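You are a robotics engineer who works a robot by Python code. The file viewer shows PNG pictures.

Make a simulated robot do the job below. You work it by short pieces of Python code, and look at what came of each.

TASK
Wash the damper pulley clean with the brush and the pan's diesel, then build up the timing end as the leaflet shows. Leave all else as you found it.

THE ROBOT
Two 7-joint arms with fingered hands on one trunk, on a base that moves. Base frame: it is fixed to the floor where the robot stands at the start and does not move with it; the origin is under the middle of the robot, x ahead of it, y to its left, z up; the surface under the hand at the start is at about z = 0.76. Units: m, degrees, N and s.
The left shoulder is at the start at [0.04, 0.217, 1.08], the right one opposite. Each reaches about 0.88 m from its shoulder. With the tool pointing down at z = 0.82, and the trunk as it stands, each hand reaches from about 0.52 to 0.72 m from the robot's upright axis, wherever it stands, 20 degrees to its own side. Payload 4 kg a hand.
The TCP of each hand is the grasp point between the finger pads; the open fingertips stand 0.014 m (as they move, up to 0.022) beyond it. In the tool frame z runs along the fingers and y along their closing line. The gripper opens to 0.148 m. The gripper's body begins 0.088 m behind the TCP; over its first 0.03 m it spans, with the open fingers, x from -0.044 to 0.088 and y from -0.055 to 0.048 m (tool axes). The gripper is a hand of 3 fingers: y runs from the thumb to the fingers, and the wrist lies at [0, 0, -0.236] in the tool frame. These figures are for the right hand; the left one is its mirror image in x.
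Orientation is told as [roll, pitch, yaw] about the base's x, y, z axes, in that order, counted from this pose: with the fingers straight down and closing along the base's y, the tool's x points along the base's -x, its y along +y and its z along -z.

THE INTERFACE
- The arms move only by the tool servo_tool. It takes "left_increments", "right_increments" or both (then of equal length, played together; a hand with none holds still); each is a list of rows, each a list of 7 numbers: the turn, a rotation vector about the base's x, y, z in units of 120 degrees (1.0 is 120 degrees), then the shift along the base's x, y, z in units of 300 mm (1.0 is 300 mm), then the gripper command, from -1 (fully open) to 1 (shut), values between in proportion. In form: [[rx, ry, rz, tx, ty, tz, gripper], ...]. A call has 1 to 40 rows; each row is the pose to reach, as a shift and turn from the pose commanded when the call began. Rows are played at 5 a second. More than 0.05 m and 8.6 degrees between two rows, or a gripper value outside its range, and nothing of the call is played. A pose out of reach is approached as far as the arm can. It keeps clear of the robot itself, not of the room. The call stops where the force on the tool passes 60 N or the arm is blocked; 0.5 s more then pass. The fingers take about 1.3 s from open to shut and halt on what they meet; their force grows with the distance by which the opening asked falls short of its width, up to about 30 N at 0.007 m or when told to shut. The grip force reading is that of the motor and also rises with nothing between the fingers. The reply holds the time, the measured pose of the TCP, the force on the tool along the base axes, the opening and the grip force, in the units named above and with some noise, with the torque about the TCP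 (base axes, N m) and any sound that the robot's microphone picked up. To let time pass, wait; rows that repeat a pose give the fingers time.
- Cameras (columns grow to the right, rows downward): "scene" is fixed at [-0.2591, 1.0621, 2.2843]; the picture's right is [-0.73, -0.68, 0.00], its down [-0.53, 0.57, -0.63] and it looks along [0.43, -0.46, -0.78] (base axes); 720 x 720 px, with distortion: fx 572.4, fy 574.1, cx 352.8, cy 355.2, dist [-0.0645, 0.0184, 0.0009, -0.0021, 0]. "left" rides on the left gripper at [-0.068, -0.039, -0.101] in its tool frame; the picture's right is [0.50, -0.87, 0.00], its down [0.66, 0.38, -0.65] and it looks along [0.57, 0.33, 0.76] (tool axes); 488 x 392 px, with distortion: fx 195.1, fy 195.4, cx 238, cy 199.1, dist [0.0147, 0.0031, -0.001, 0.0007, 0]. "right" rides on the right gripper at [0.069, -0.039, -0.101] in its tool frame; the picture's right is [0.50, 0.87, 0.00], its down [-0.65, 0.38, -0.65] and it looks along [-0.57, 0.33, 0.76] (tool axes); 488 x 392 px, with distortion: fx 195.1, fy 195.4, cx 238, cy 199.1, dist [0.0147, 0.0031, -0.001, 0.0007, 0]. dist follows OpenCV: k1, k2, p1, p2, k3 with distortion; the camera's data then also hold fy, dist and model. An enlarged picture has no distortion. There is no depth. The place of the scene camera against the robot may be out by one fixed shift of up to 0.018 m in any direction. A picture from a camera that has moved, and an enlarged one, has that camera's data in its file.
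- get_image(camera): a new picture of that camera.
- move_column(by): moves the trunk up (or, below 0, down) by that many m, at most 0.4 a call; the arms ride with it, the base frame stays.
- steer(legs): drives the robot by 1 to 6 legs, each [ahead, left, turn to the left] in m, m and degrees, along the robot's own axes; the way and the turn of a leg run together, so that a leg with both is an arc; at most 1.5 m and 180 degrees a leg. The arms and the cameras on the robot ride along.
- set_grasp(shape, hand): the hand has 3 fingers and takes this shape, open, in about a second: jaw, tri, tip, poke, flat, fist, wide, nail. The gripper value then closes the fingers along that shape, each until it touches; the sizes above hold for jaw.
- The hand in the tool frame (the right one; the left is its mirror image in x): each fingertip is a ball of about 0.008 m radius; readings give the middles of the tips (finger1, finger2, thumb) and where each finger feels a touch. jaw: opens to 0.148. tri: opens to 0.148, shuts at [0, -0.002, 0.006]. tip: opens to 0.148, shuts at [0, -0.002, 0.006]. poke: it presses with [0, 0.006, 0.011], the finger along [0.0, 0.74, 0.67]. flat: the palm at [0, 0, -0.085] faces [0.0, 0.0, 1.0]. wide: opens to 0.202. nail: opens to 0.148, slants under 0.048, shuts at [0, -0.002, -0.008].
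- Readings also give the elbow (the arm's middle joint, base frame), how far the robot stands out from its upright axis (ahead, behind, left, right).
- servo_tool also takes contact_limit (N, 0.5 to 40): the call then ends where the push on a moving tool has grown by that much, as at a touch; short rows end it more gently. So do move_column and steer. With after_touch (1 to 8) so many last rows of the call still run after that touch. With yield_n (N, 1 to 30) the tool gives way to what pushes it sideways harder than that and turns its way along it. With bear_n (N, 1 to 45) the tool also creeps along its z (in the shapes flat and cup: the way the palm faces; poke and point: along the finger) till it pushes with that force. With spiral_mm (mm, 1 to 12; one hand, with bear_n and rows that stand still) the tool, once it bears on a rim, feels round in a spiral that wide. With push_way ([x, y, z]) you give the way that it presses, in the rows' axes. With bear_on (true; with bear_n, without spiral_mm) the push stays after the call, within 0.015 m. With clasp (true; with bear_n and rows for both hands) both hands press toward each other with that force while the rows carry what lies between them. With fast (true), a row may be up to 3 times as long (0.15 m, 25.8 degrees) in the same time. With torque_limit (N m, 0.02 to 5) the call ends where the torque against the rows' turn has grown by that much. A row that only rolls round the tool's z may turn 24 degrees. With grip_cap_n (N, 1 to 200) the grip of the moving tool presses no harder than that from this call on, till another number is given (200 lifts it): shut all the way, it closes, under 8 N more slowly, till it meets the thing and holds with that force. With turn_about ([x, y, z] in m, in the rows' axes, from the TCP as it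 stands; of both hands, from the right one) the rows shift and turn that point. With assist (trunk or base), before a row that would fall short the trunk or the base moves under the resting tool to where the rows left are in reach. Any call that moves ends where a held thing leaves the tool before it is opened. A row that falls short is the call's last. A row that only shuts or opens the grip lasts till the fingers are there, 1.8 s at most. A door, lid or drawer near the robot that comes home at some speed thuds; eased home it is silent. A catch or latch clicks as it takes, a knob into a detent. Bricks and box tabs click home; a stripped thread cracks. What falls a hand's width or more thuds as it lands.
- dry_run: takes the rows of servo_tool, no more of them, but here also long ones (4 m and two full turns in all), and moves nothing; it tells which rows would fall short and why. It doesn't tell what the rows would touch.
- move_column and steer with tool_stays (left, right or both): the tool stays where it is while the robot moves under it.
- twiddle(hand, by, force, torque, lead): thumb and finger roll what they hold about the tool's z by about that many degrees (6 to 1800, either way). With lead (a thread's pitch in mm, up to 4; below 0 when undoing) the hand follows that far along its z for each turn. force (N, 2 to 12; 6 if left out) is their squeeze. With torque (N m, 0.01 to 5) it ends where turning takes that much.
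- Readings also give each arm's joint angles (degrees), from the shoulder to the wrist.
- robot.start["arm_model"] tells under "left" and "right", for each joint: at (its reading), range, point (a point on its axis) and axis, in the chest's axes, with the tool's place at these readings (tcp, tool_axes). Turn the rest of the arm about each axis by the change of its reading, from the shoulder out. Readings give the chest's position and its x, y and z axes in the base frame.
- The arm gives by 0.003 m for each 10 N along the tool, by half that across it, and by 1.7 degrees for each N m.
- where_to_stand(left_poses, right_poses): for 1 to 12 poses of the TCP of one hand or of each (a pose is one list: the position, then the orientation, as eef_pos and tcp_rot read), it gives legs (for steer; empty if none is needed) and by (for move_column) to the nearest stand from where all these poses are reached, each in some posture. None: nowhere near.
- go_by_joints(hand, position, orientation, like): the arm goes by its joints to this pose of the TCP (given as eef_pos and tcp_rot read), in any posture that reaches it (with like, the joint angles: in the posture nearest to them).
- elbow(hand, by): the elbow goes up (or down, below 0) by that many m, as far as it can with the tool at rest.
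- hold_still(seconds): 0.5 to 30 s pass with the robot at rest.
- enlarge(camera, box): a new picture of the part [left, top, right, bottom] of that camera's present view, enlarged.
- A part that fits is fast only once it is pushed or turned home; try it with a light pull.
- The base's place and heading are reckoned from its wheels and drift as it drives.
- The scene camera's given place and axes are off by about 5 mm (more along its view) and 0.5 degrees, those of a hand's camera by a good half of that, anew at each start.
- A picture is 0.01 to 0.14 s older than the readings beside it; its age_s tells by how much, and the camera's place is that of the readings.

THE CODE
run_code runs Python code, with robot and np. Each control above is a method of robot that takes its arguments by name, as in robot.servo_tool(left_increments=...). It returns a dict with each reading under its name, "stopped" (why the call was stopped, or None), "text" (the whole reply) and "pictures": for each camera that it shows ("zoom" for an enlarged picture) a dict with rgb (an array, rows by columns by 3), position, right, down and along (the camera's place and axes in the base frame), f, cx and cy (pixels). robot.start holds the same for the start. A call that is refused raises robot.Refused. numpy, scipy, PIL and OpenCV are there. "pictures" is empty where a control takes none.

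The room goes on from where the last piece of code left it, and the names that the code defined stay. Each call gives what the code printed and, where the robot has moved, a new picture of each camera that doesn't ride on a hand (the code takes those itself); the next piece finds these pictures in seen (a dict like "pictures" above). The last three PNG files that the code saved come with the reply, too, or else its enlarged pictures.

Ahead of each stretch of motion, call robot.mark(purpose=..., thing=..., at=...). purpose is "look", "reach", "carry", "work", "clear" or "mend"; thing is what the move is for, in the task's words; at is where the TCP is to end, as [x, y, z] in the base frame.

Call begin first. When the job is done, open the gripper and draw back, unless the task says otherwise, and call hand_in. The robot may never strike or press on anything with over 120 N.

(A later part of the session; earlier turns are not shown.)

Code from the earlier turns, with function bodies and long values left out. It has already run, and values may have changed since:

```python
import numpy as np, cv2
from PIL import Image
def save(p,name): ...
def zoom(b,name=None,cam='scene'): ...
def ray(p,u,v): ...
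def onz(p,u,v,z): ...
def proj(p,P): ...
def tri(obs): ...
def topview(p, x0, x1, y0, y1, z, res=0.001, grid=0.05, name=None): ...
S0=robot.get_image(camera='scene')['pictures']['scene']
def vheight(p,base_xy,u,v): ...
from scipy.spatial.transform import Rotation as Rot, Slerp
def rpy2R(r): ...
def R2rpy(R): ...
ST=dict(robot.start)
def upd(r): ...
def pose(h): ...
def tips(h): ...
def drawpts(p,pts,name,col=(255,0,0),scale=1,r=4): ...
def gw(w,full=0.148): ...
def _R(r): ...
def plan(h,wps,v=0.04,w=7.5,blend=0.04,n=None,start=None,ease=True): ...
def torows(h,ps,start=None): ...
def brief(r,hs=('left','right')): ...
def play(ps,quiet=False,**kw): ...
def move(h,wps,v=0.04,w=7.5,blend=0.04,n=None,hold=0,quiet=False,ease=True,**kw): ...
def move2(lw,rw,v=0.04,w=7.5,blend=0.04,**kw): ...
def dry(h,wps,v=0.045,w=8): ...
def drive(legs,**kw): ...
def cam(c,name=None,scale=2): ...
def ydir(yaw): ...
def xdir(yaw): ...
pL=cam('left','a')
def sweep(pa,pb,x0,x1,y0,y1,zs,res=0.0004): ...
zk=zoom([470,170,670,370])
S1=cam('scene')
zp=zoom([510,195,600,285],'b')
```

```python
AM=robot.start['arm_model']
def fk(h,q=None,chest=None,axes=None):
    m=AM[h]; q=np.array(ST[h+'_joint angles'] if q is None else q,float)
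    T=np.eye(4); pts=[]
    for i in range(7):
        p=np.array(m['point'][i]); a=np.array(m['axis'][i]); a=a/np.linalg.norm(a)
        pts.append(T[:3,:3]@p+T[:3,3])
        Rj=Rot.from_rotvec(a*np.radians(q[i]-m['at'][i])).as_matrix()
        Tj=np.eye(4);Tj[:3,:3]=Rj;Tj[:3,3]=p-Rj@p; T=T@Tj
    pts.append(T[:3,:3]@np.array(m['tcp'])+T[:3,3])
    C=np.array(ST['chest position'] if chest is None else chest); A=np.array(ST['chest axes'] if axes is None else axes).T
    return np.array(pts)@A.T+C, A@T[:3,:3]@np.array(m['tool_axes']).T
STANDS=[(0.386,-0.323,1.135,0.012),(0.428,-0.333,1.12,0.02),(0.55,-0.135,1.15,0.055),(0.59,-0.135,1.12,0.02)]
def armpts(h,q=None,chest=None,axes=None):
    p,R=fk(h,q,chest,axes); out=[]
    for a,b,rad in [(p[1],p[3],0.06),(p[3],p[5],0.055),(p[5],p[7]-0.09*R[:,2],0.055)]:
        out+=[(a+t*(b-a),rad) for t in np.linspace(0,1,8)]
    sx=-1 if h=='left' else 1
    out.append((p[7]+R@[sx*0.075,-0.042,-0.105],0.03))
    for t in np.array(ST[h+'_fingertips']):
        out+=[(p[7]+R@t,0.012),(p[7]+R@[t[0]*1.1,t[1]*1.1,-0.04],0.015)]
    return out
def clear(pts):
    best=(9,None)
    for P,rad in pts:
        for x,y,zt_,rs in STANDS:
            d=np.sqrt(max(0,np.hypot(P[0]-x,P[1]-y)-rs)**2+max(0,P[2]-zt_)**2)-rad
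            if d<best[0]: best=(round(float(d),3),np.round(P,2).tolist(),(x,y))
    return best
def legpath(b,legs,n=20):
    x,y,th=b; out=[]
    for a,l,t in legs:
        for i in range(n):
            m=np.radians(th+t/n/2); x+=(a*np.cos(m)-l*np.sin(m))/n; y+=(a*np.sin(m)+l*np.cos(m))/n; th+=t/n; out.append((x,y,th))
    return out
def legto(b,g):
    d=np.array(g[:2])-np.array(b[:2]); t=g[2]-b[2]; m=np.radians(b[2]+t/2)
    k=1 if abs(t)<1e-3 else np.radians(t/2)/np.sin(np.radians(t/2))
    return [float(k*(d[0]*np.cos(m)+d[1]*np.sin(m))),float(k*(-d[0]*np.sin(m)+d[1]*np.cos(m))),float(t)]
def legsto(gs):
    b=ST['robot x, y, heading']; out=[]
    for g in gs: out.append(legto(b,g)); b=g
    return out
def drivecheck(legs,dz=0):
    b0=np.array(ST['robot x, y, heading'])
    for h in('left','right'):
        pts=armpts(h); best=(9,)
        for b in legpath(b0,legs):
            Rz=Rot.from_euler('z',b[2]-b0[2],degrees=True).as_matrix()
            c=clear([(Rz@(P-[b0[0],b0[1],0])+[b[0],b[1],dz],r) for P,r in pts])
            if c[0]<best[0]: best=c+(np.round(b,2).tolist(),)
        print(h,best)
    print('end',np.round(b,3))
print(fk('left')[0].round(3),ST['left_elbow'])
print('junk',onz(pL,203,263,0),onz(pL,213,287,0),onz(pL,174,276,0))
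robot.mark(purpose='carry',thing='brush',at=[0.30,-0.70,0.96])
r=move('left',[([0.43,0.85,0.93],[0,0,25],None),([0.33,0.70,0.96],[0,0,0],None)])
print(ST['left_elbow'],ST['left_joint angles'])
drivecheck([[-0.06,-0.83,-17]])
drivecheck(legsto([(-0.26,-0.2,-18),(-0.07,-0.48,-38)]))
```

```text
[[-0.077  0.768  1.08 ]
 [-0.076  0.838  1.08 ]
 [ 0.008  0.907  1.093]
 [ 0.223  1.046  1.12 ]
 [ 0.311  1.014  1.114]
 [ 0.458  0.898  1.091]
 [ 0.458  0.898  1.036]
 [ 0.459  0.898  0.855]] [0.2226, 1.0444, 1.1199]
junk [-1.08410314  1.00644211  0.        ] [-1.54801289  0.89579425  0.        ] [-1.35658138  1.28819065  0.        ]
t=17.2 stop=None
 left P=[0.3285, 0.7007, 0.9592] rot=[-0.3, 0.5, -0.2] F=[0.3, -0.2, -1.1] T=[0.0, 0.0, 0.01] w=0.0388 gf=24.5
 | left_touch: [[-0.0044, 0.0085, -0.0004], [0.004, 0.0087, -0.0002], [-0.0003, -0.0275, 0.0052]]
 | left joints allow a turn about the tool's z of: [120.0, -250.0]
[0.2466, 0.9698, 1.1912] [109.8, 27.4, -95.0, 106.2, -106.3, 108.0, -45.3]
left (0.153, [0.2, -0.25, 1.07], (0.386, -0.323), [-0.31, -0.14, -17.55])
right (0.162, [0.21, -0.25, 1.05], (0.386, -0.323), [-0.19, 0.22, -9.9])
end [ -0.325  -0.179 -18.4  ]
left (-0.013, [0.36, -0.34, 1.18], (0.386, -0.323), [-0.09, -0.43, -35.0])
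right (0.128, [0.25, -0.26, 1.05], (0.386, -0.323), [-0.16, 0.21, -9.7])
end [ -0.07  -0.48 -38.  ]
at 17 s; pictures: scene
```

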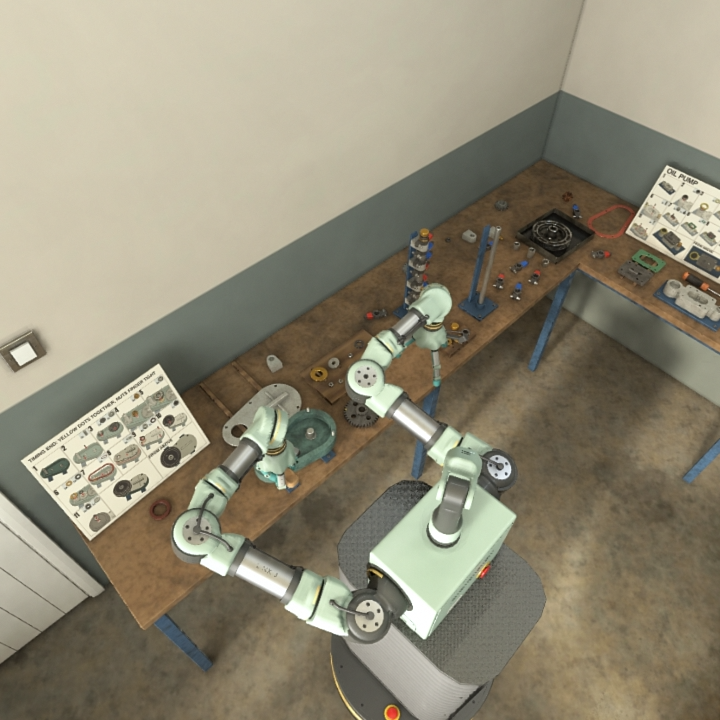

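```python
legs=legsto([(-0.26,-0.30,-25),(-0.07,-0.49,-46)]);print(legs)
drivecheck(legs)
drivecheck(legsto([(-0.28,-0.40,-30),(-0.07,-0.49,-46)]))
l1=legsto([(-0.28,-0.40,-30)]);print(l1)
# the same leg if it were not an arc
b=ST['robot x, y, heading']; print('no-arc end',np.array(b[:2])+Rot.from_euler('z',b[2],degrees=True).as_matrix()[:2,:2]@l1[0][:2])
```

```text
[[0.07956174749987996, -0.9390190744690406, -23.6], [0.2665047260948348, -0.04459759619723873, -21.0]]
left (0.0, [0.35, -0.33, 1.19], (0.386, -0.323), [-0.15, -0.4, -36.55])
right (0.116, [0.25, -0.28, 1.05], (0.386, -0.323), [-0.14, 0.2, -12.02])
end [ -0.07  -0.49 -46.  ]
left (0.029, [0.33, -0.38, 1.19], (0.386, -0.323), [-0.17, -0.44, -38.0])
right (0.109, [0.26, -0.28, 1.05], (0.386, -0.323), [-0.12, 0.21, -12.84])
end [ -0.07  -0.49 -46.  ]
[[0.12873437201935212, -1.0405117248009175, -28.6]]
no-arc end [-0.02072602 -0.41754638]
at 17 s; pictures: none, as the robot has not moved
```

```python
drivecheck([[-0.06,-0.98,-14]])
r=drive([[-0.06,-0.98,-14]])
```

```text
left (0.115, [0.24, -0.27, 1.07], (0.386, -0.323), [-0.28, -0.19, -13.3])
right (0.134, [0.24, -0.26, 1.05], (0.386, -0.323), [-0.19, 0.19, -7.7])
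end [ -0.326  -0.333 -15.4  ]
t=22.6 stop=None
 left P=[0.1152, -0.4187, 0.9593] rot=[-0.2, 0.3, -15.6] F=[-0.5, 0.1, -0.6] T=[0.01, -0.02, -0.01] w=0.0388 gf=25.1
 right P=[-0.0772, -0.9034, 1.0041] rot=[0.0, 0.1, -16.9] F=[-0.2, -0.3, -0.5] T=[0.01, -0.01, -0.02] w=0.1478 gf=0.2
 | left_touch: [[-0.0039, 0.0094, -0.0006], [0.0041, 0.0091, -0.0006], [0.0004, -0.0275, 0.0046]]
 base [-0.3423, -0.3732, -17.1] chest [-0.3367, -0.3765, 1.0789] out [0.546, 0.276, 0.42, 0.519]
at 23 s; pictures: scene
```

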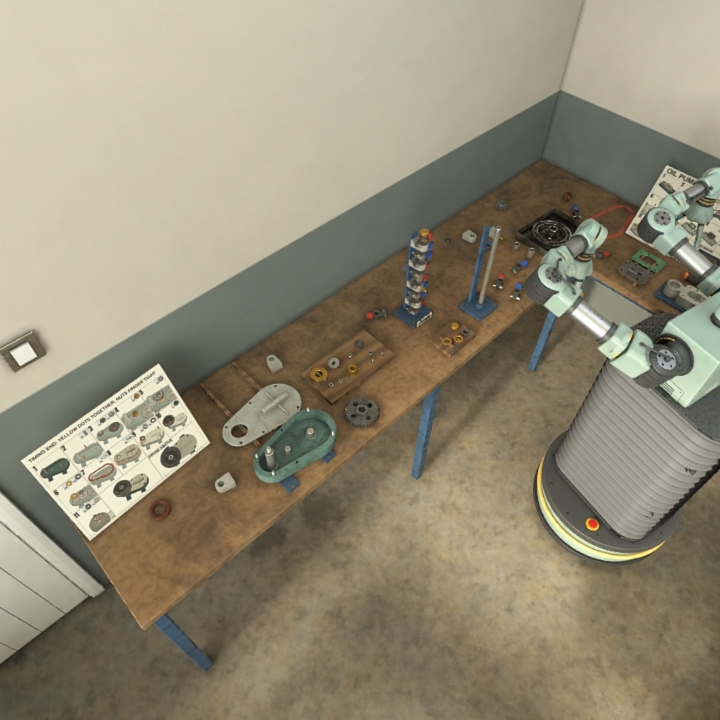

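```python
z1=zoom([520,200,640,320]); 
drawpts(z1,list(tips('left'))+[ST['left_elbow']]+list(fk('left')[0]),'a')
S2=cam('scene')
for z in (0.15,0.2,0.25):
    a=onz(S0,477.5,546,z); b=onz(S2,593,524,z); th=np.radians(-17.0)
    rel=a[:2]-[0.0016,0.0008]; pred=np.array([-0.3423,-0.3732])+np.array([[np.cos(th),-np.sin(th)],[np.sin(th),np.cos(th)]])@rel
    print(z,a,b,pred)
for g in ([(-0.07,-0.49,-48)],[(-0.23,-0.46,-45),(-0.07,-0.49,-48)]):
    print(legsto(g)); drivecheck(legsto(g))
```

```text
0.15 [-0.06651493  0.15204965  0.15      ] [-0.35570486 -0.22721111  0.15      ] [-0.36321751 -0.20864436]
0.2 [-0.0710266  0.1733693  0.2      ] [-0.35343937 -0.19700891  0.2       ] [-0.36129878 -0.1869372 ]
0.25 [-0.07553827  0.19468894  0.25      ] [-0.35117388 -0.16680671  0.25      ] [-0.35938005 -0.16523003]
[[0.2959437346582381, 0.04864105487298243, -30.9]]
left (0.013, [0.35, -0.36, 1.19], (0.386, -0.323), [-0.16, -0.43, -37.19])
right (0.44, [-0.01, -0.65, 1.17], (0.386, -0.323), [-0.33, -0.38, -18.65])
end [ -0.07  -0.49 -48.  ]
[[0.1423821490447751, -0.016603883184017842, -27.9], [0.13191303135270152, 0.09542016170891847, -3.0]]
left (0.084, [0.25, -0.37, 1.19], (0.386, -0.323), [-0.25, -0.43, -38.03])
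right (0.446, [-0.01, -0.65, 1.17], (0.386, -0.323), [-0.34, -0.38, -18.5])
end [ -0.07  -0.49 -48.  ]
at 23 s; pictures: a.png
```

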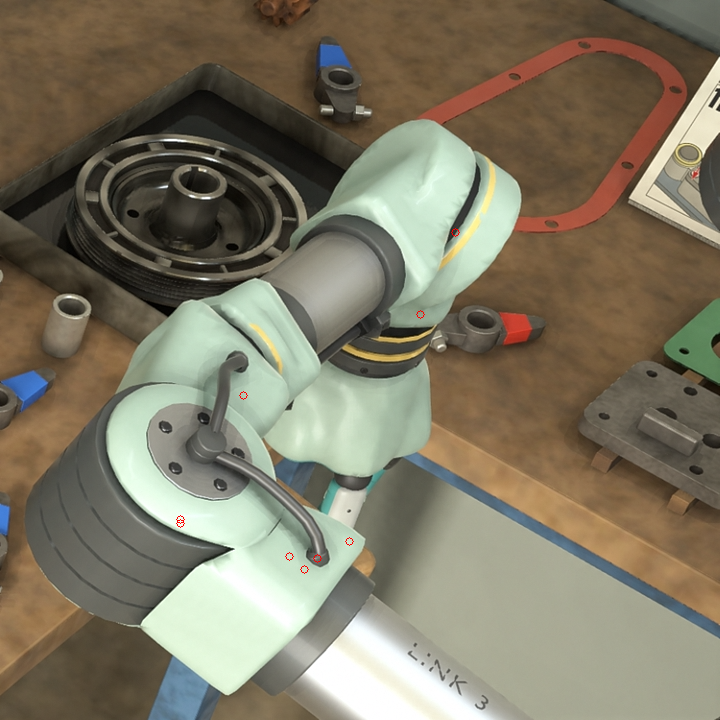

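```python
r=drive(legsto([(-0.23,-0.455,-45),(-0.075,-0.485,-47)]))
pR=cam('right','a'); pL=cam('left','b')
```

```text
t=26.2 stop=None
 left P=[0.3076, -0.7379, 0.9592] rot=[-0.1, 0.2, -44.0] F=[0.0, -0.5, 0.3] T=[-0.01, -0.04, -0.01] w=0.0389 gf=24.9
 right P=[-0.0937, -1.0723, 1.0031] rot=[0.1, 0.0, -45.4] F=[-0.1, 0.4, -1.0] T=[0.02, 0.05, 0.03] w=0.1478 gf=0.1
 | left_touch: [[-0.0038, 0.0094, 0.0003], [0.004, 0.0093, -0.0003], [-0.0001, -0.028, 0.005]]
 base [-0.0749, -0.4802, -45.1] chest [-0.0696, -0.487, 1.0797] out [0.545, 0.276, 0.419, 0.52]
at 26 s; pictures: scene, a.png, b.png
```

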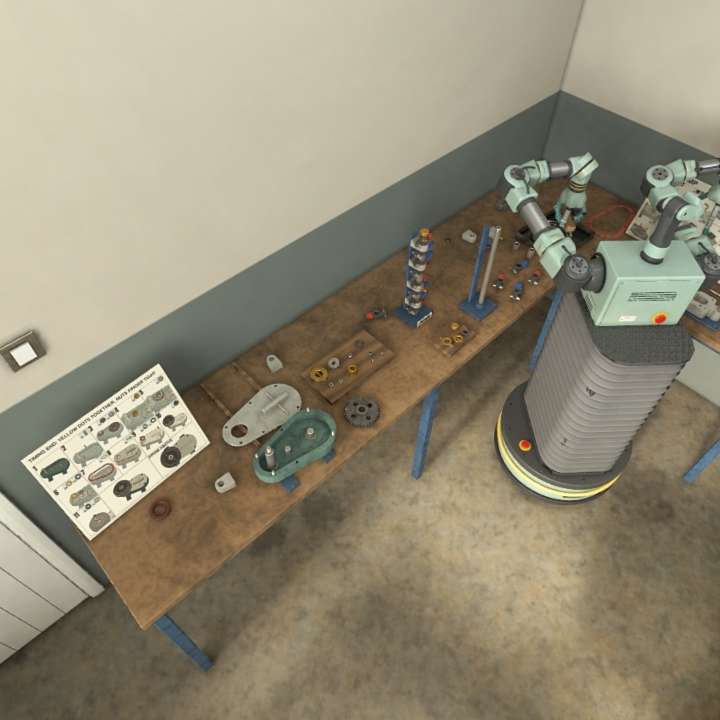

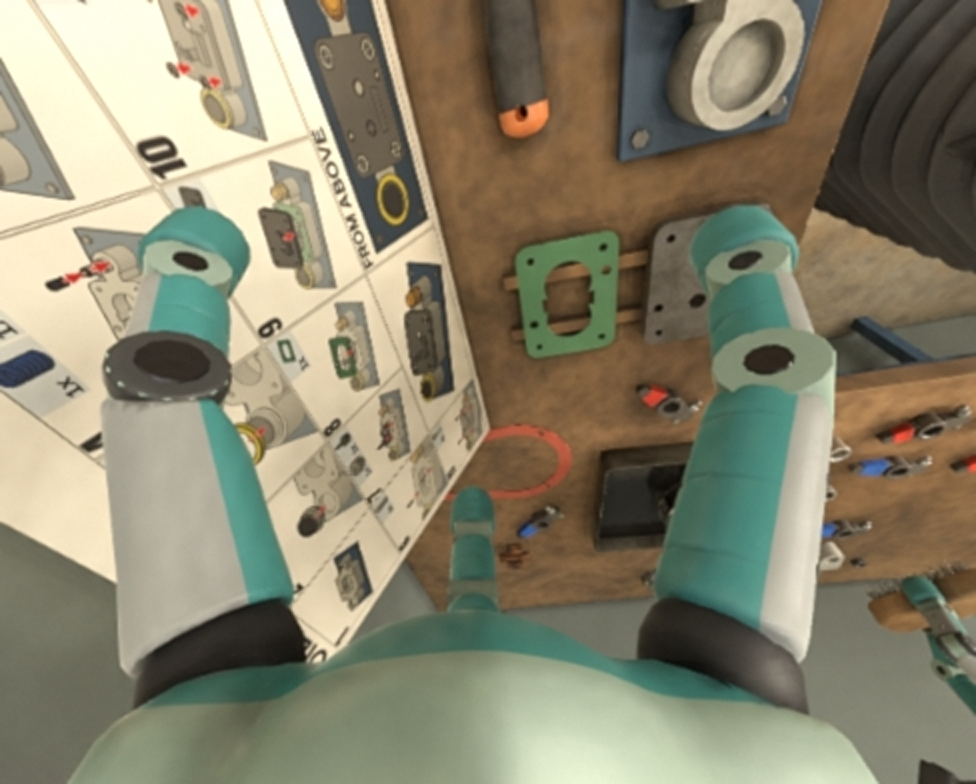

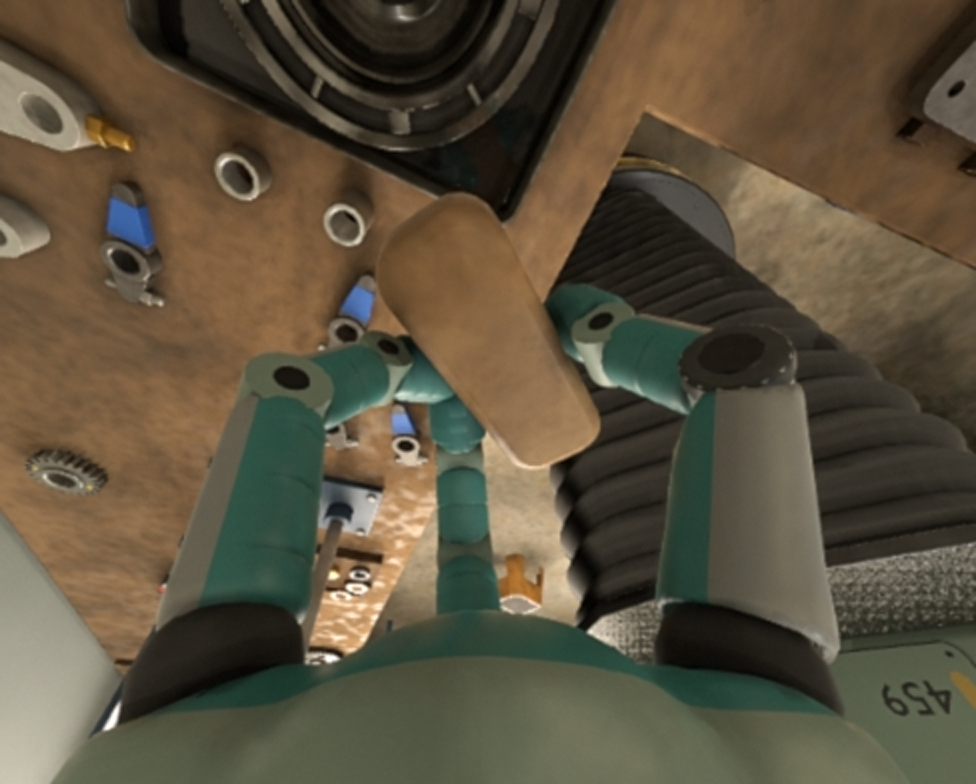

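```python
zA=zoom([110,0,290,100],'a','left'); zB=zoom([400,260,488,340],'b','right'); zC=zoom([290,210,370,290],'c','right')
```

```text
at 26 s; pictures: a.png, b.png, c.png
```

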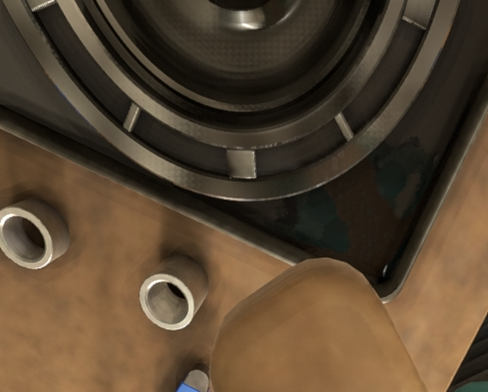

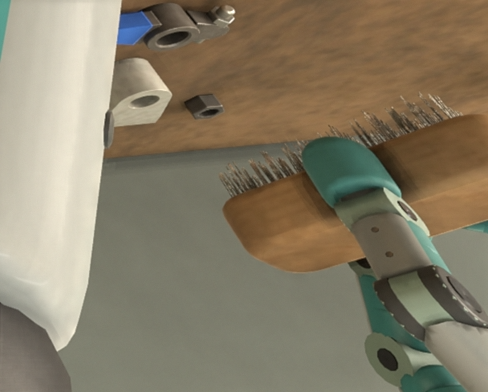

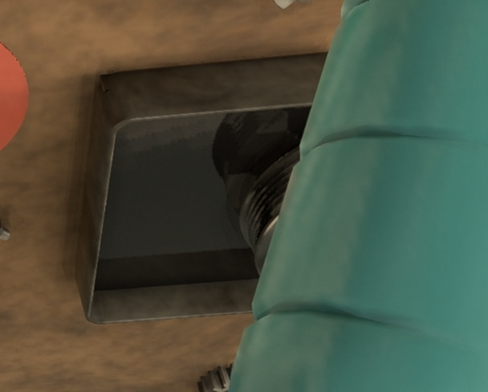

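```python
A=topview(pL,0.2,0.6,-1.06,-0.62,0.79,0.0005,0.02,'a');
B=topview(zp,0.2,0.6,-1.06,-0.62,0.79,0.0005,0.02,'b');
C=topview(zC,0.2,0.6,-1.06,-0.62,0.79,0.0005,0.02,'c');
# pan corners: bottom and top of the same corner give the rim height
for (u0,v0),(u1,v1) in [((362,549),(372,497)),((45,347),(62,298))]:
    Bc=onz(zp,u0,v0,0.76); print(Bc,vheight(zp,Bc[:2],u1,v1))
```

```text
[ 0.30306727 -0.74116945  0.76      ] [ 0.30709701 -0.73990329  0.79338401]
[ 0.51044535 -0.76834428  0.76      ] [ 0.5089766  -0.76896037  0.79334336]
at 26 s; pictures: a.png, b.png, c.png
```

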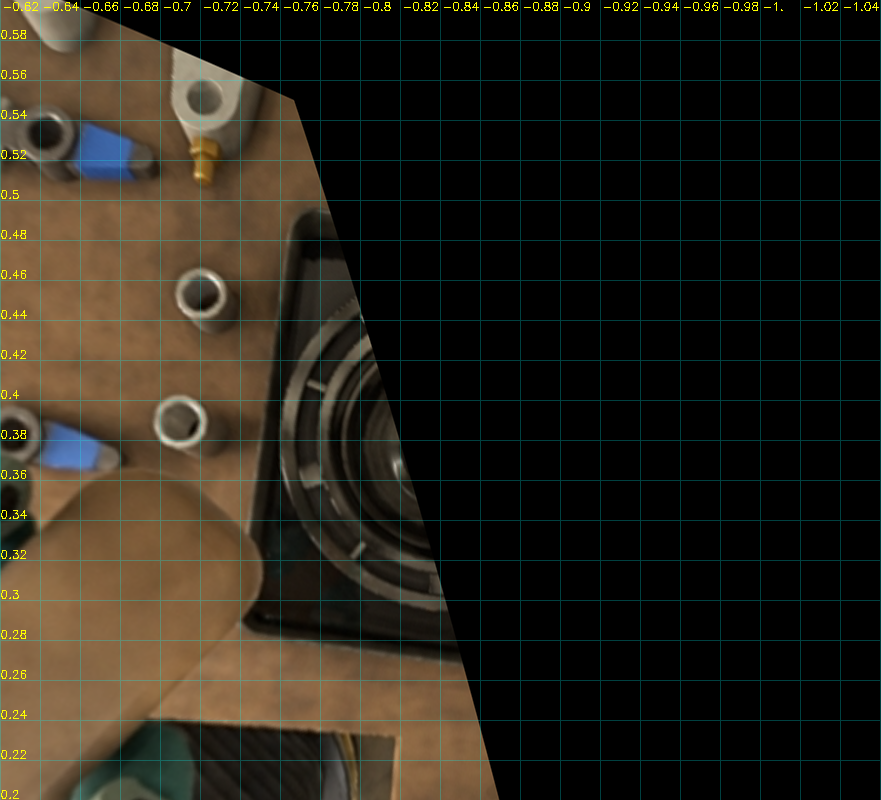

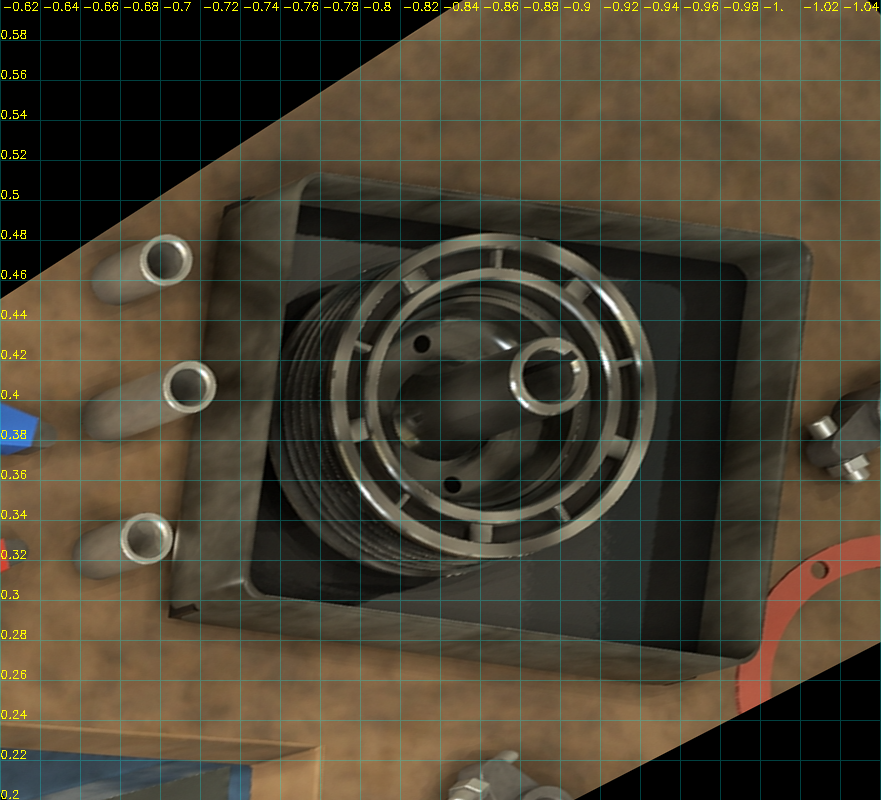

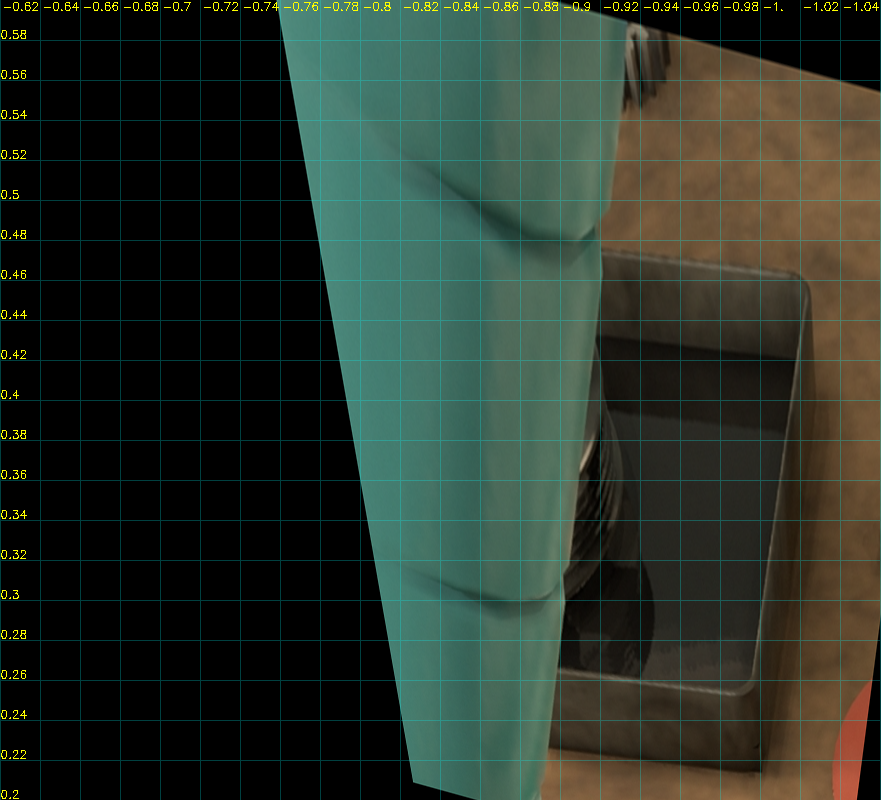

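```python
def bright(p,name,g=0.5,scale=2):
    im=np.asarray(p['rgb']).astype(float)/255
    im=(np.clip(im*1.2,0,1)**g*255).astype(np.uint8)
    if scale!=1: im=cv2.resize(im,None,fx=scale,fy=scale,interpolation=cv2.INTER_CUBIC)
    Image.fromarray(im).save(name+'.png')
bright(zoom([120,0,220,80],None,'left'),'a'); bright(zoom([190,0,290,80],None,'left'),'b'); bright(zp,'c',0.55,1.5)
```

```text
at 26 s; pictures: a.png, b.png, c.png
```

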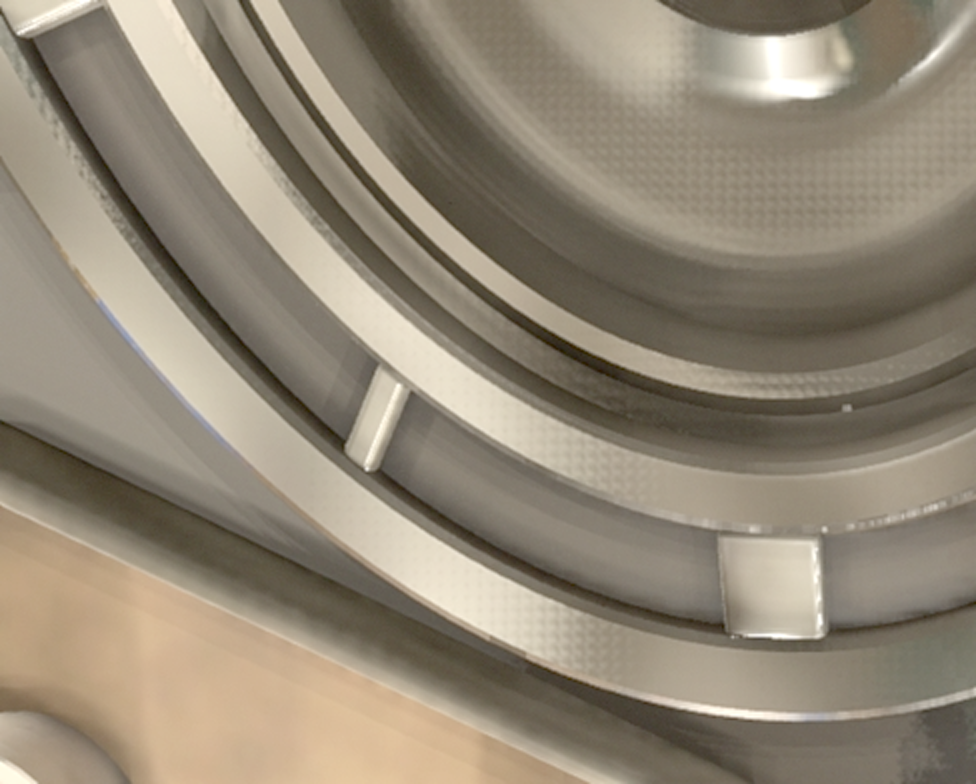

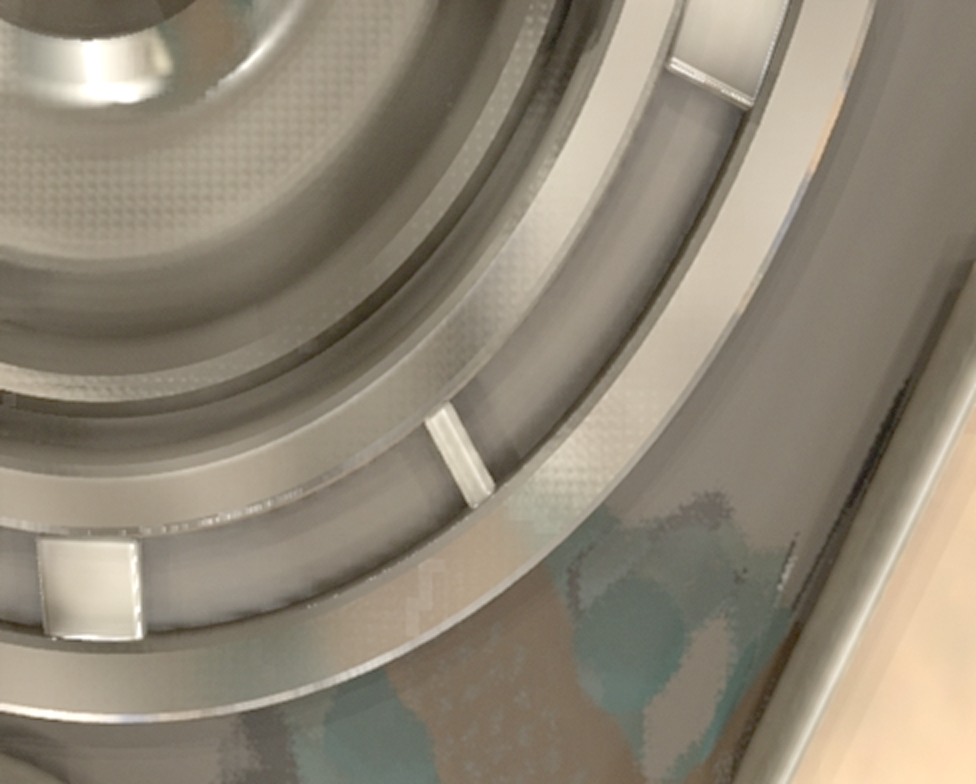

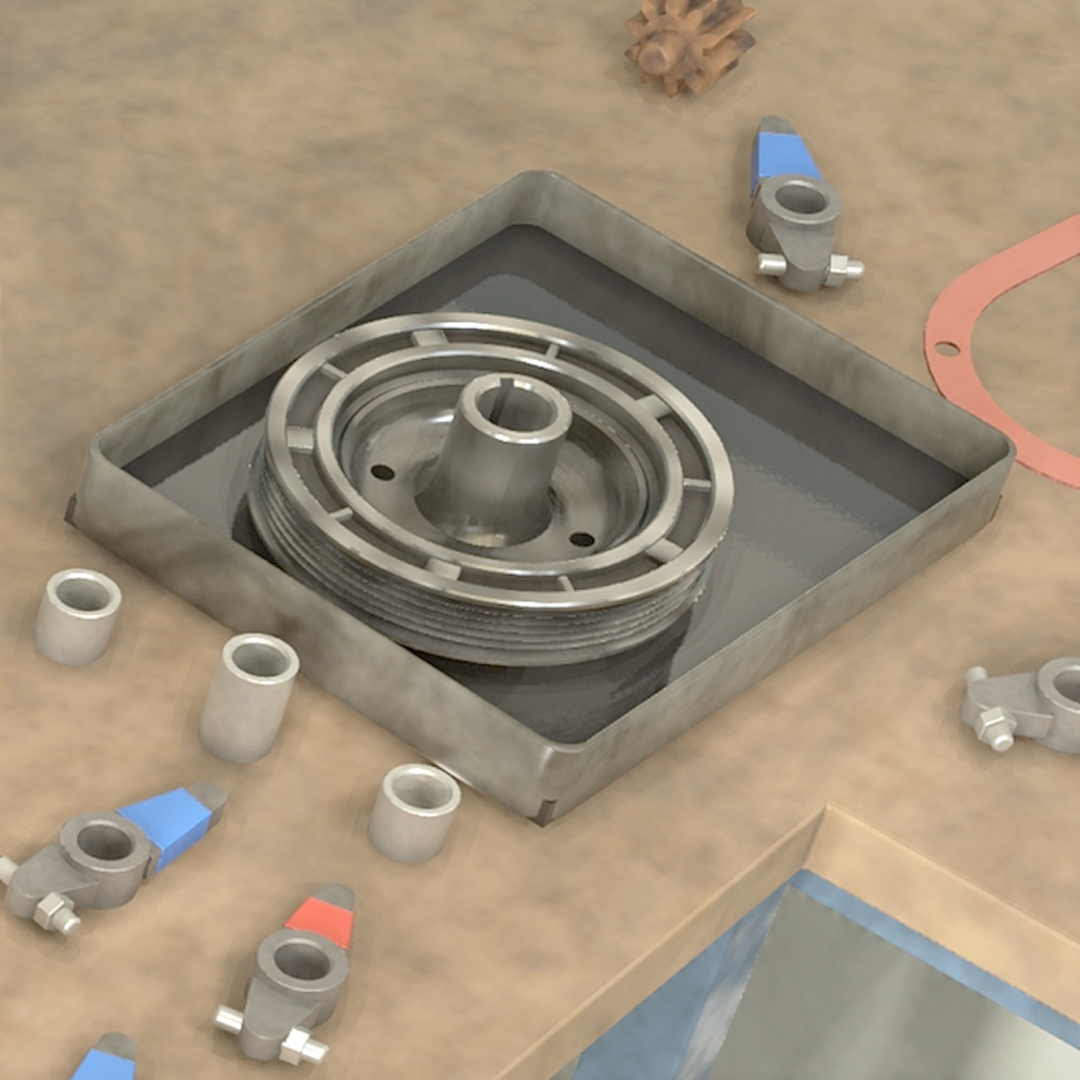

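```python
def fkj(h,q):
    m=AM[h]; T=np.eye(4); ps=[];ax=[]
    for i in range(7):
        p=np.array(m['point'][i]); a=np.array(m['axis'][i]); a=a/np.linalg.norm(a)
        ps.append(T[:3,:3]@p+T[:3,3]); ax.append(T[:3,:3]@a)
        Rj=Rot.from_rotvec(a*np.radians(q[i]-m['at'][i])).as_matrix()
        Tj=np.eye(4);Tj[:3,:3]=Rj;Tj[:3,3]=p-Rj@p; T=T@Tj
    P=T[:3,:3]@np.array(m['tcp'])+T[:3,3]; R=T[:3,:3]@np.array(m['tool_axes']).T
    J=np.array([np.r_[np.cross(a,P-p),a] for p,a in zip(ps,ax)]).T
    return P,R,J
def ik(h,q,P,R,chest=None,axes=None,it=25):
    C=np.array(ST['chest position'] if chest is None else chest); A=np.array(ST['chest axes'] if axes is None else axes).T
    Pl=A.T@(P-C); Rl=A.T@R; q=np.array(q,float); lim=np.array(AM[h]['range'])
    for k in range(it):
        p,r,J=fkj(h,q); e=np.r_[Pl-p,Rot.from_matrix(Rl@r.T).as_rotvec()]
        if np.linalg.norm(e)<2e-4: break
        dq=J.T@np.linalg.solve(J@J.T+1e-4*np.eye(6),e); dq*=min(1,0.15/np.abs(dq).max())
        q=np.clip(q+np.degrees(dq),lim[:,0],lim[:,1])
    return q,np.linalg.norm(e[:3]),np.degrees(np.linalg.norm(e[3:]))
def simpath(h,wps,q=None,start=None,chest=None,axes=None,show=True):
    q=np.array(ST[h+'_joint angles'] if q is None else q,float); best=(9,); worst=0
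    for P,R,g in plan(h,wps,v=0.02,w=5,start=start):
        q,ep,er=ik(h,q,P,R,chest,axes); worst=max(worst,ep)
        c=clear(armpts(h,q,chest,axes))
        if c[0]<best[0]: best=c
    if show: print(h,'q',q.round(0),'elbow',fk(h,q,chest,axes)[0][3].round(3),'err %.4f'%worst,'clear',best)
    return q
# test on the moves made so far
ch=[-0.1161,0.6186,1.0794]; axs=(Rot.from_euler('z',-1.4,degrees=True).as_matrix()@np.array(robot.start['chest axes']).T).T
st=(np.array([0.3244,0.5419,1.0181]),rpy2R([0,0,-1.5]))
q1=simpath('left',[([0.452,0.835,0.93],[0,0,33],0),([0.4628,0.898,0.8519],[0,0,37.2],0)],robot.start['left_joint angles'],st,ch,axs)
print('real elbow [0.2226, 1.0444, 1.1199]')
q2=simpath('left',[([0.3285,0.7007,0.9592],[0,0,0],0)],q1,(np.array([0.4628,0.898,0.8519]),rpy2R([0,0,37.2])),ch,axs)
print('real [0.2466, 0.9698, 1.1912] [109.8, 27.4, -95.0, 106.2, -106.3, 108.0, -45.3]')
print(ST['left_elbow'],ST['right_elbow'],ST['right_joint angles'])
```

```text
left q [  98.   40. -103.   77. -113.  101.  -47.] elbow [0.225 1.042 1.115] err 0.0000 clear (0.574, [0.4, 0.51, 1.12], (0.55, -0.135))
real elbow [0.2226, 1.0444, 1.1199]
left q [ 110.   27.  -95.  106. -107.  108.  -46.] elbow [0.247 0.968 1.191] err 0.0001 clear (0.722, [0.4, 0.66, 1.06], (0.55, -0.135))
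real [0.2466, 0.9698, 1.1912] [109.8, 27.4, -95.0, 106.2, -106.3, 108.0, -45.3]
[0.4307, -0.4868, 1.1953] [0.0851, -0.8741, 1.1714] [103.2, -13.5, 75.7, 104.0, 26.1, 130.0, -51.1]
at 26 s; pictures: none, as the robot has not moved
```

```python
HD=-45.0
aV=xdir(HD); lV=ydir(HD); up=np.array([0,0,1.])
def Rab(ang,base_yaw=HD,spin=0):
    # hand pointing down with yaw base_yaw, tipped about the ahead axis by ang, then spun about its own z
    return Rot.from_rotvec(xdir(base_yaw)*np.radians(ang)).as_matrix()@rpy2R([0,0,base_yaw])@Rot.from_euler('z',spin,degrees=True).as_matrix()
PUL=np.array([0.379,-0.84,0.81])
for yaw in (-45,-20,-70):
    print('yaw',yaw)
    qR=simpath('right',[([0.2,-0.95,0.98],[0,0,yaw],0),(PUL+[0,0,0.1],None,0),(PUL,None,0)])
    qR2=simpath('right',[(PUL+[0,0,0.08],None,0),([0.29,-0.95,1.0],Rab(90,HD,-(yaw-HD)),0)],qR,(PUL,rpy2R([0,0,yaw])))
qL=simpath('left',[([0.52,-0.68,0.99],[0,0,-45],0)])
qL1=simpath('left',[([0.43,-0.83,0.90],[0,0,-45],0),([0.43,-0.83,0.79],None,0)],qL,(np.array([0.52,-0.68,0.99]),rpy2R([0,0,-45])))
for ang in (-90,-70):
  for z in (1.0,):
    qL2=simpath('left',[([0.43,-0.83,0.90],None,0),([0.38,-0.86,z],Rab(ang),0),([0.345,-0.895,z],None,0)],qL1,(np.array([0.43,-0.83,0.79]),rpy2R([0,0,-45])))
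```

```text
yaw -45
right q [ 58. -23.  31.  83.  32. 164.  -1.] elbow [ 0.106 -0.789  0.92 ] err 0.4442 clear (0.471, [0.11, -0.79, 0.92], (0.386, -0.323))
right q [107.  -7. 147.  71.  36. 163. -30.] elbow [ 0.073 -0.895  1.163] err 0.4298 clear (0.473, [0.11, -0.79, 0.93], (0.386, -0.323))
yaw -20
right q [ 58. -23.  31.  83.  32. 164. -26.] elbow [ 0.106 -0.789  0.92 ] err 0.4441 clear (0.471, [0.11, -0.79, 0.92], (0.386, -0.323))
right q [107.  -7. 147.  71.  36. 163. -55.] elbow [ 0.073 -0.895  1.163] err 0.4298 clear (0.473, [0.11, -0.79, 0.93], (0.386, -0.323))
yaw -70
right q [ 58. -23.  31.  83.  32. 164.  24.] elbow [ 0.106 -0.789  0.92 ] err 0.4441 clear (0.471, [0.11, -0.79, 0.92], (0.386, -0.323))
right q [107.  -7. 147.  71.  36. 163.  -5.] elbow [ 0.073 -0.895  1.163] err 0.4297 clear (0.473, [0.11, -0.79, 0.93], (0.386, -0.323))
left q [ 116.   39. -109.   78. -107.  113.  -91.] elbow [ 0.451 -0.41   1.204] err 0.0001 clear (0.015, [0.35, -0.4, 1.17], (0.386, -0.323))
left q [  91.   17. -103.   67. -112.   94.  -69.] elbow [ 0.419 -0.556  1.079] err 0.0000 clear (0.018, [0.35, -0.4, 1.17], (0.386, -0.323))
left q [ 63.  29. -52.  74. -59.  68. -91.] elbow [ 0.433 -0.466  0.944] err 0.0001 clear (0.014, [0.41, -0.43, 1.01], (0.428, -0.333))
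left q [ 75.  31. -62.  76. -73.  72. -77.] elbow [ 0.451 -0.473  1.011] err 0.0001 clear (0.021, [0.41, -0.43, 1.03], (0.428, -0.333))
at 26 s; pictures: none, as the robot has not moved
```

```python
def ik(h,q,P,R,chest=None,axes=None,it=40):
    C=np.array(ST['chest position'] if chest is None else chest); A=np.array(ST['chest axes'] if axes is None else axes).T
    Pl=A.T@(P-C); Rl=A.T@R; q=np.array(q,float); lim=np.array(AM[h]['range'])
    for k in range(it):
        p,r,J=fkj(h,q); e=np.r_[Pl-p,Rot.from_matrix(Rl@r.T).as_rotvec()]
        if np.linalg.norm(e)<2e-4: break
        Jm=J.copy()
        for _ in range(3):
            dq=Jm.T@np.linalg.solve(Jm@Jm.T+1e-4*np.eye(6),e)
            bad=((q<=lim[:,0]+1)&(dq<0))|((q>=lim[:,1]-1)&(dq>0))
            if not bad.any(): break
            Jm[:,bad]=0
        dq*=min(1,0.15/max(np.abs(dq).max(),1e-9))
        q=np.clip(q+np.degrees(dq),lim[:,0],lim[:,1])
    return q,np.linalg.norm(e[:3]),np.degrees(np.linalg.norm(e[3:]))
hov=np.array([0.30,-0.88,0.98])
for q7 in (-45,45):
    print(ik('right',[105,10,-95,80,-105,105,q7],hov,rpy2R([0,0,-45]),it=200))
qH=ik('right',[105,10,-95,80,-105,105,45],hov,rpy2R([0,0,-45]),it=200)[0]
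qR=simpath('right',[(PUL+[0,0,0.1],None,0),(PUL,None,0)],qH,(hov,rpy2R([0,0,-45])))
for ang,W in [(90,[0.30,-0.93,1.0]),(120,[0.31,-0.92,1.05]),(135,[0.32,-0.91,1.08])]:
    print(ang)
    qR2=simpath('right',[(PUL+[0,0,0.08],None,0),(W,Rab(ang),0)],qR,(PUL,rpy2R([0,0,-45])))
    print('  wrist',fk('right',qR2)[0][5].round(3))
    zt_=Rab(ang)[:,2]
    qL0=simpath('left',[([0.45,-0.70,1.10],[0,0,-45],0)],show=False)
    qL1=simpath('left',[([0.44,-0.82,0.93],[0,0,-45],0),([0.44,-0.82,0.79],None,0)],qL0,(np.array([0.45,-0.70,1.10]),rpy2R([0,0,-45])))
    qL2=simpath('left',[([0.44,-0.82,0.93],None,0),(W+0.12*zt_,Rab(ang-180),0),(W+0.07*zt_,None,0)],qL1,(np.array([0.44,-0.82,0.79]),rpy2R([0,0,-45])))
simpath('left',[([0.45,-0.70,1.10],[0,0,-45],0)])
dry('right',[([0.2,-0.95,1.0],[0,0,-45],0),(hov,None,0)])
```

```text
(array([ 102.37976203,    9.15361846,  -85.23551681,   71.30461839,
       -124.05825109,  124.68885913,  109.50040116]), np.float64(5.7840316994989356e-08), np.float64(5.633300915288331e-06))
(array([ 107.14317972,    9.18451907,  -94.01147899,   71.30228789,
       -112.00595359,  115.62427193,  113.31181048]), np.float64(1.9025994982955492e-06), np.float64(7.742831359528339e-05))
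right q [  89.   -6.  -97.   52. -118.  101.  116.] elbow [ 0.103 -0.872  1.072] err 0.0002 clear (0.391, [0.35, -0.75, 0.91], (0.428, -0.333))
90
right q [ 57.  29. -38.  74. -71.  79.  90.] elbow [-0.109 -0.981  0.921] err 0.0001 clear (0.391, [0.35, -0.75, 0.86], (0.428, -0.333))
  wrist [ 0.133 -1.097  1.   ]
left q [  91.   19. -104.   68. -112.   93.  -70.] elbow [ 0.425 -0.546  1.08 ] err 0.0000 clear (0.063, [0.33, -0.41, 1.21], (0.386, -0.323))
left q [ 62.  31. -52.  76. -57.  67. -91.] elbow [ 0.438 -0.451  0.945] err 0.0001 clear (0.003, [0.41, -0.41, 1.01], (0.428, -0.333))
120
right q [ 47.  15. -23.  71. -58.  78.  79.] elbow [-0.064 -0.922  0.859] err 0.0001 clear (0.391, [0.35, -0.75, 0.86], (0.428, -0.333))
  wrist [ 0.166 -1.064  0.932]
left q [  91.   19. -104.   68. -112.   93.  -70.] elbow [ 0.425 -0.546  1.08 ] err 0.0000 clear (0.063, [0.33, -0.41, 1.21], (0.386, -0.323))
left q [ 91.  31. -67.  74. -77.  83. -70.] elbow [ 0.456 -0.477  1.098] err 0.0001 clear (0.032, [0.41, -0.44, 1.11], (0.428, -0.333))
135
right q [ 45.   6. -17.  69. -54.  78.  74.] elbow [-0.024 -0.881  0.842] err 0.0001 clear (0.391, [0.35, -0.75, 0.86], (0.428, -0.333))
  wrist [ 0.202 -1.028  0.913]
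left q [  91.   19. -104.   68. -112.   93.  -70.] elbow [ 0.425 -0.546  1.08 ] err 0.0000 clear (0.063, [0.33, -0.41, 1.21], (0.386, -0.323))
left q [105.  24. -76.  63. -84.  99. -73.] elbow [ 0.43  -0.507  1.179] err 0.0001 clear (0.073, [0.34, -0.46, 1.16], (0.386, -0.323))
left q [ 127.   31. -108.   76. -104.  125.  -91.] elbow [ 0.414 -0.43   1.271] err 0.0001 clear (0.051, [0.34, -0.42, 1.18], (0.386, -0.323))
dry: right hand would fall short: row 4, 5, 6, 7, 8, 9, 10, 11, 12 (row 4: joint 2, 6 at its end (1 is at the shoulder); short by 0.043 m and 0.0 degrees; another posture of the arm reaches the last pose; with assist the robot looks for a place from which the rows are in reach)
right fingertips at the last pose, as now bent (base frame): [[0.278, -0.8, 0.976], [0.379, -0.9, 0.976], [0.242, -0.937, 0.976]]
at 26 s; pictures: scene
```

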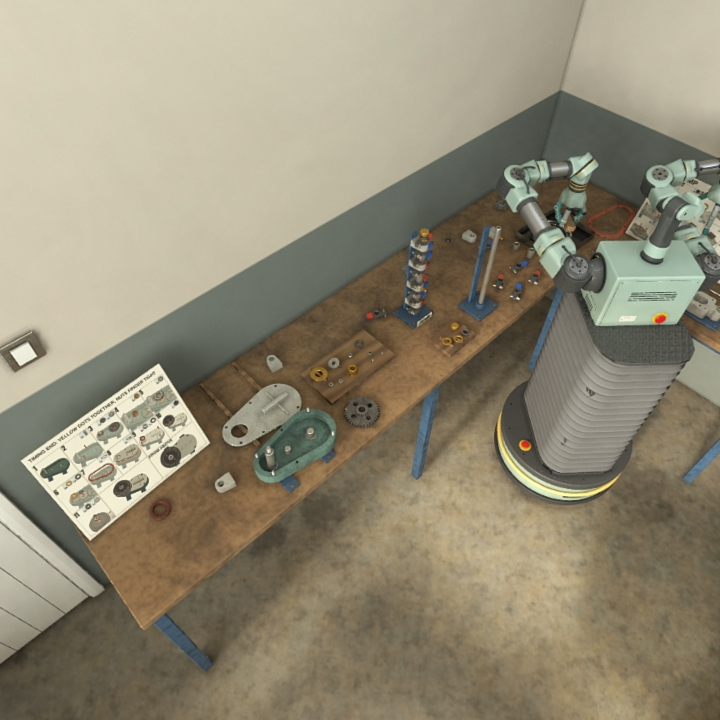

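```python
ch=np.array(ST['chest position'])+[0,0,0.10]
q0=np.array(ST['right_joint angles'])
hov=np.array([0.30,-0.88,1.0])
qH=ik('right',[100,10,-95,80,-105,105,110],hov,rpy2R([0,0,-45]),chest=ch,it=200)[0]; print(qH.round(0))
for t in np.linspace(0,1,9):
    p,R=fk('right',q0+t*(qH-q0),ch); print(round(t,2),'elbow',p[3].round(2),'wrist',p[5].round(2),'tcp',p[7].round(2),'z',R[:,2].round(2))
qR=simpath('right',[(PUL+[0,0,0.1],None,0),(PUL,None,0)],qH,(hov,rpy2R([0,0,-45])),ch)
Lw=np.array([0.47,-0.70,1.08])
qL0=simpath('left',[(Lw,[0,0,-45],0)],None,(pose('left')[0]+[0,0,0.1],pose('left')[1]),ch)
for ang,W in [(90,[0.30,-0.93,1.08]),(110,[0.31,-0.92,1.10]),(125,[0.32,-0.91,1.13])]:
    print(ang)
    qR2=simpath('right',[(PUL+[0,0,0.08],None,0),(W,Rab(ang),0)],qR,(PUL,rpy2R([0,0,-45])),ch)
    print('  wrist',fk('right',qR2,ch)[0][5].round(3))
    zt_=Rab(ang)[:,2]
    qL1=simpath('left',[([0.44,-0.82,0.93],[0,0,-45],0),([0.44,-0.82,0.79],None,0)],qL0,(Lw,rpy2R([0,0,-45])),ch)
    qL2=simpath('left',[([0.44,-0.82,0.93],None,0),(W+0.12*zt_,Rab(ang-180),0),(W+0.07*zt_,None,0)],qL1,(np.array([0.44,-0.82,0.79]),rpy2R([0,0,-45])),ch)
```

```text
[ 101.   10.  -98.   76. -111.  105.  121.]
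0.0 elbow [ 0.09 -0.87  1.27] wrist [-0.1  -1.07  1.34] tcp [-0.1  -1.07  1.11] z [ 0. -0. -1.]
0.12 elbow [ 0.08 -0.88  1.28] wrist [-0.09 -1.03  1.44] tcp [-0.19 -1.03  1.23] z [-0.43 -0.02 -0.9 ]
0.25 elbow [ 0.07 -0.89  1.29] wrist [-0.06 -0.97  1.52] tcp [-0.23 -0.94  1.36] z [-0.73  0.12 -0.67]
0.38 elbow [ 0.06 -0.9   1.29] wrist [-0.   -0.9   1.56] tcp [-0.19 -0.81  1.46] z [-0.82  0.39 -0.43]
0.5 elbow [ 0.06 -0.9   1.29] wrist [ 0.08 -0.84  1.56] tcp [-0.08 -0.68  1.49] z [-0.67  0.68 -0.31]
0.62 elbow [ 0.05 -0.91  1.28] wrist [ 0.16 -0.8   1.52] tcp [ 0.08 -0.61  1.43] z [-0.37  0.85 -0.39]
0.75 elbow [ 0.05 -0.92  1.27] wrist [ 0.24 -0.8   1.44] tcp [ 0.22 -0.62  1.29] z [-0.08  0.78 -0.62]
0.88 elbow [ 0.04 -0.93  1.26] wrist [ 0.29 -0.83  1.34] tcp [ 0.3  -0.72  1.13] z [ 0.06  0.46 -0.88]
1.0 elbow [ 0.03 -0.94  1.25] wrist [ 0.3  -0.88  1.24] tcp [ 0.3  -0.88  1.  ] z [ 0.  0. -1.]
right q [  80.   -9. -102.   45. -116.   90.  117.] elbow [ 0.108 -0.853  1.114] err 0.0001 clear (0.391, [0.35, -0.75, 0.91], (0.428, -0.333))
left q [ 114.   37. -105.   86. -107.  111.  -79.] elbow [ 0.45  -0.422  1.3  ] err 0.0001 clear (0.089, [0.3, -0.4, 1.25], (0.386, -0.323))
90
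right q [ 57.  30. -44.  73. -65.  77.  85.] elbow [-0.116 -0.984  1.024] err 0.0001 clear (0.391, [0.35, -0.75, 0.86], (0.428, -0.333))
  wrist [ 0.133 -1.097  1.08 ]
left q [  81.   16. -104.   60. -114.   85.  -69.] elbow [ 0.411 -0.557  1.115] err 0.0000 clear (0.088, [0.3, -0.4, 1.24], (0.386, -0.323))
left q [ 60.  31. -52.  75. -57.  68. -94.] elbow [ 0.434 -0.451  1.036] err 0.0001 clear (0.002, [0.41, -0.41, 1.1], (0.428, -0.333))
110
right q [ 49.  22. -34.  69. -56.  78.  75.] elbow [-0.09  -0.946  0.975] err 0.0001 clear (0.391, [0.35, -0.75, 0.86], (0.428, -0.333))
  wrist [ 0.153 -1.077  1.019]
left q [  81.   16. -104.   60. -114.   85.  -69.] elbow [ 0.411 -0.557  1.115] err 0.0000 clear (0.088, [0.3, -0.4, 1.24], (0.386, -0.323))
left q [ 78.  34. -62.  78. -71.  73. -76.] elbow [ 0.459 -0.454  1.126] err 0.0001 clear (0.013, [0.42, -0.42, 1.15], (0.428, -0.333))
125
right q [ 46.  14. -27.  67. -51.  79.  69.] elbow [-0.057 -0.911  0.951] err 0.0001 clear (0.391, [0.35, -0.75, 0.86], (0.428, -0.333))
  wrist [ 0.183 -1.046  0.995]
left q [  81.   16. -104.   60. -114.   85.  -69.] elbow [ 0.411 -0.557  1.115] err 0.0000 clear (0.088, [0.3, -0.4, 1.24], (0.386, -0.323))
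left q [ 93.  31. -70.  74. -80.  86. -71.] elbow [ 0.456 -0.475  1.205] err 0.0001 clear (0.063, [0.36, -0.43, 1.21], (0.386, -0.323))
at 26 s; pictures: none, as the robot has not moved
```

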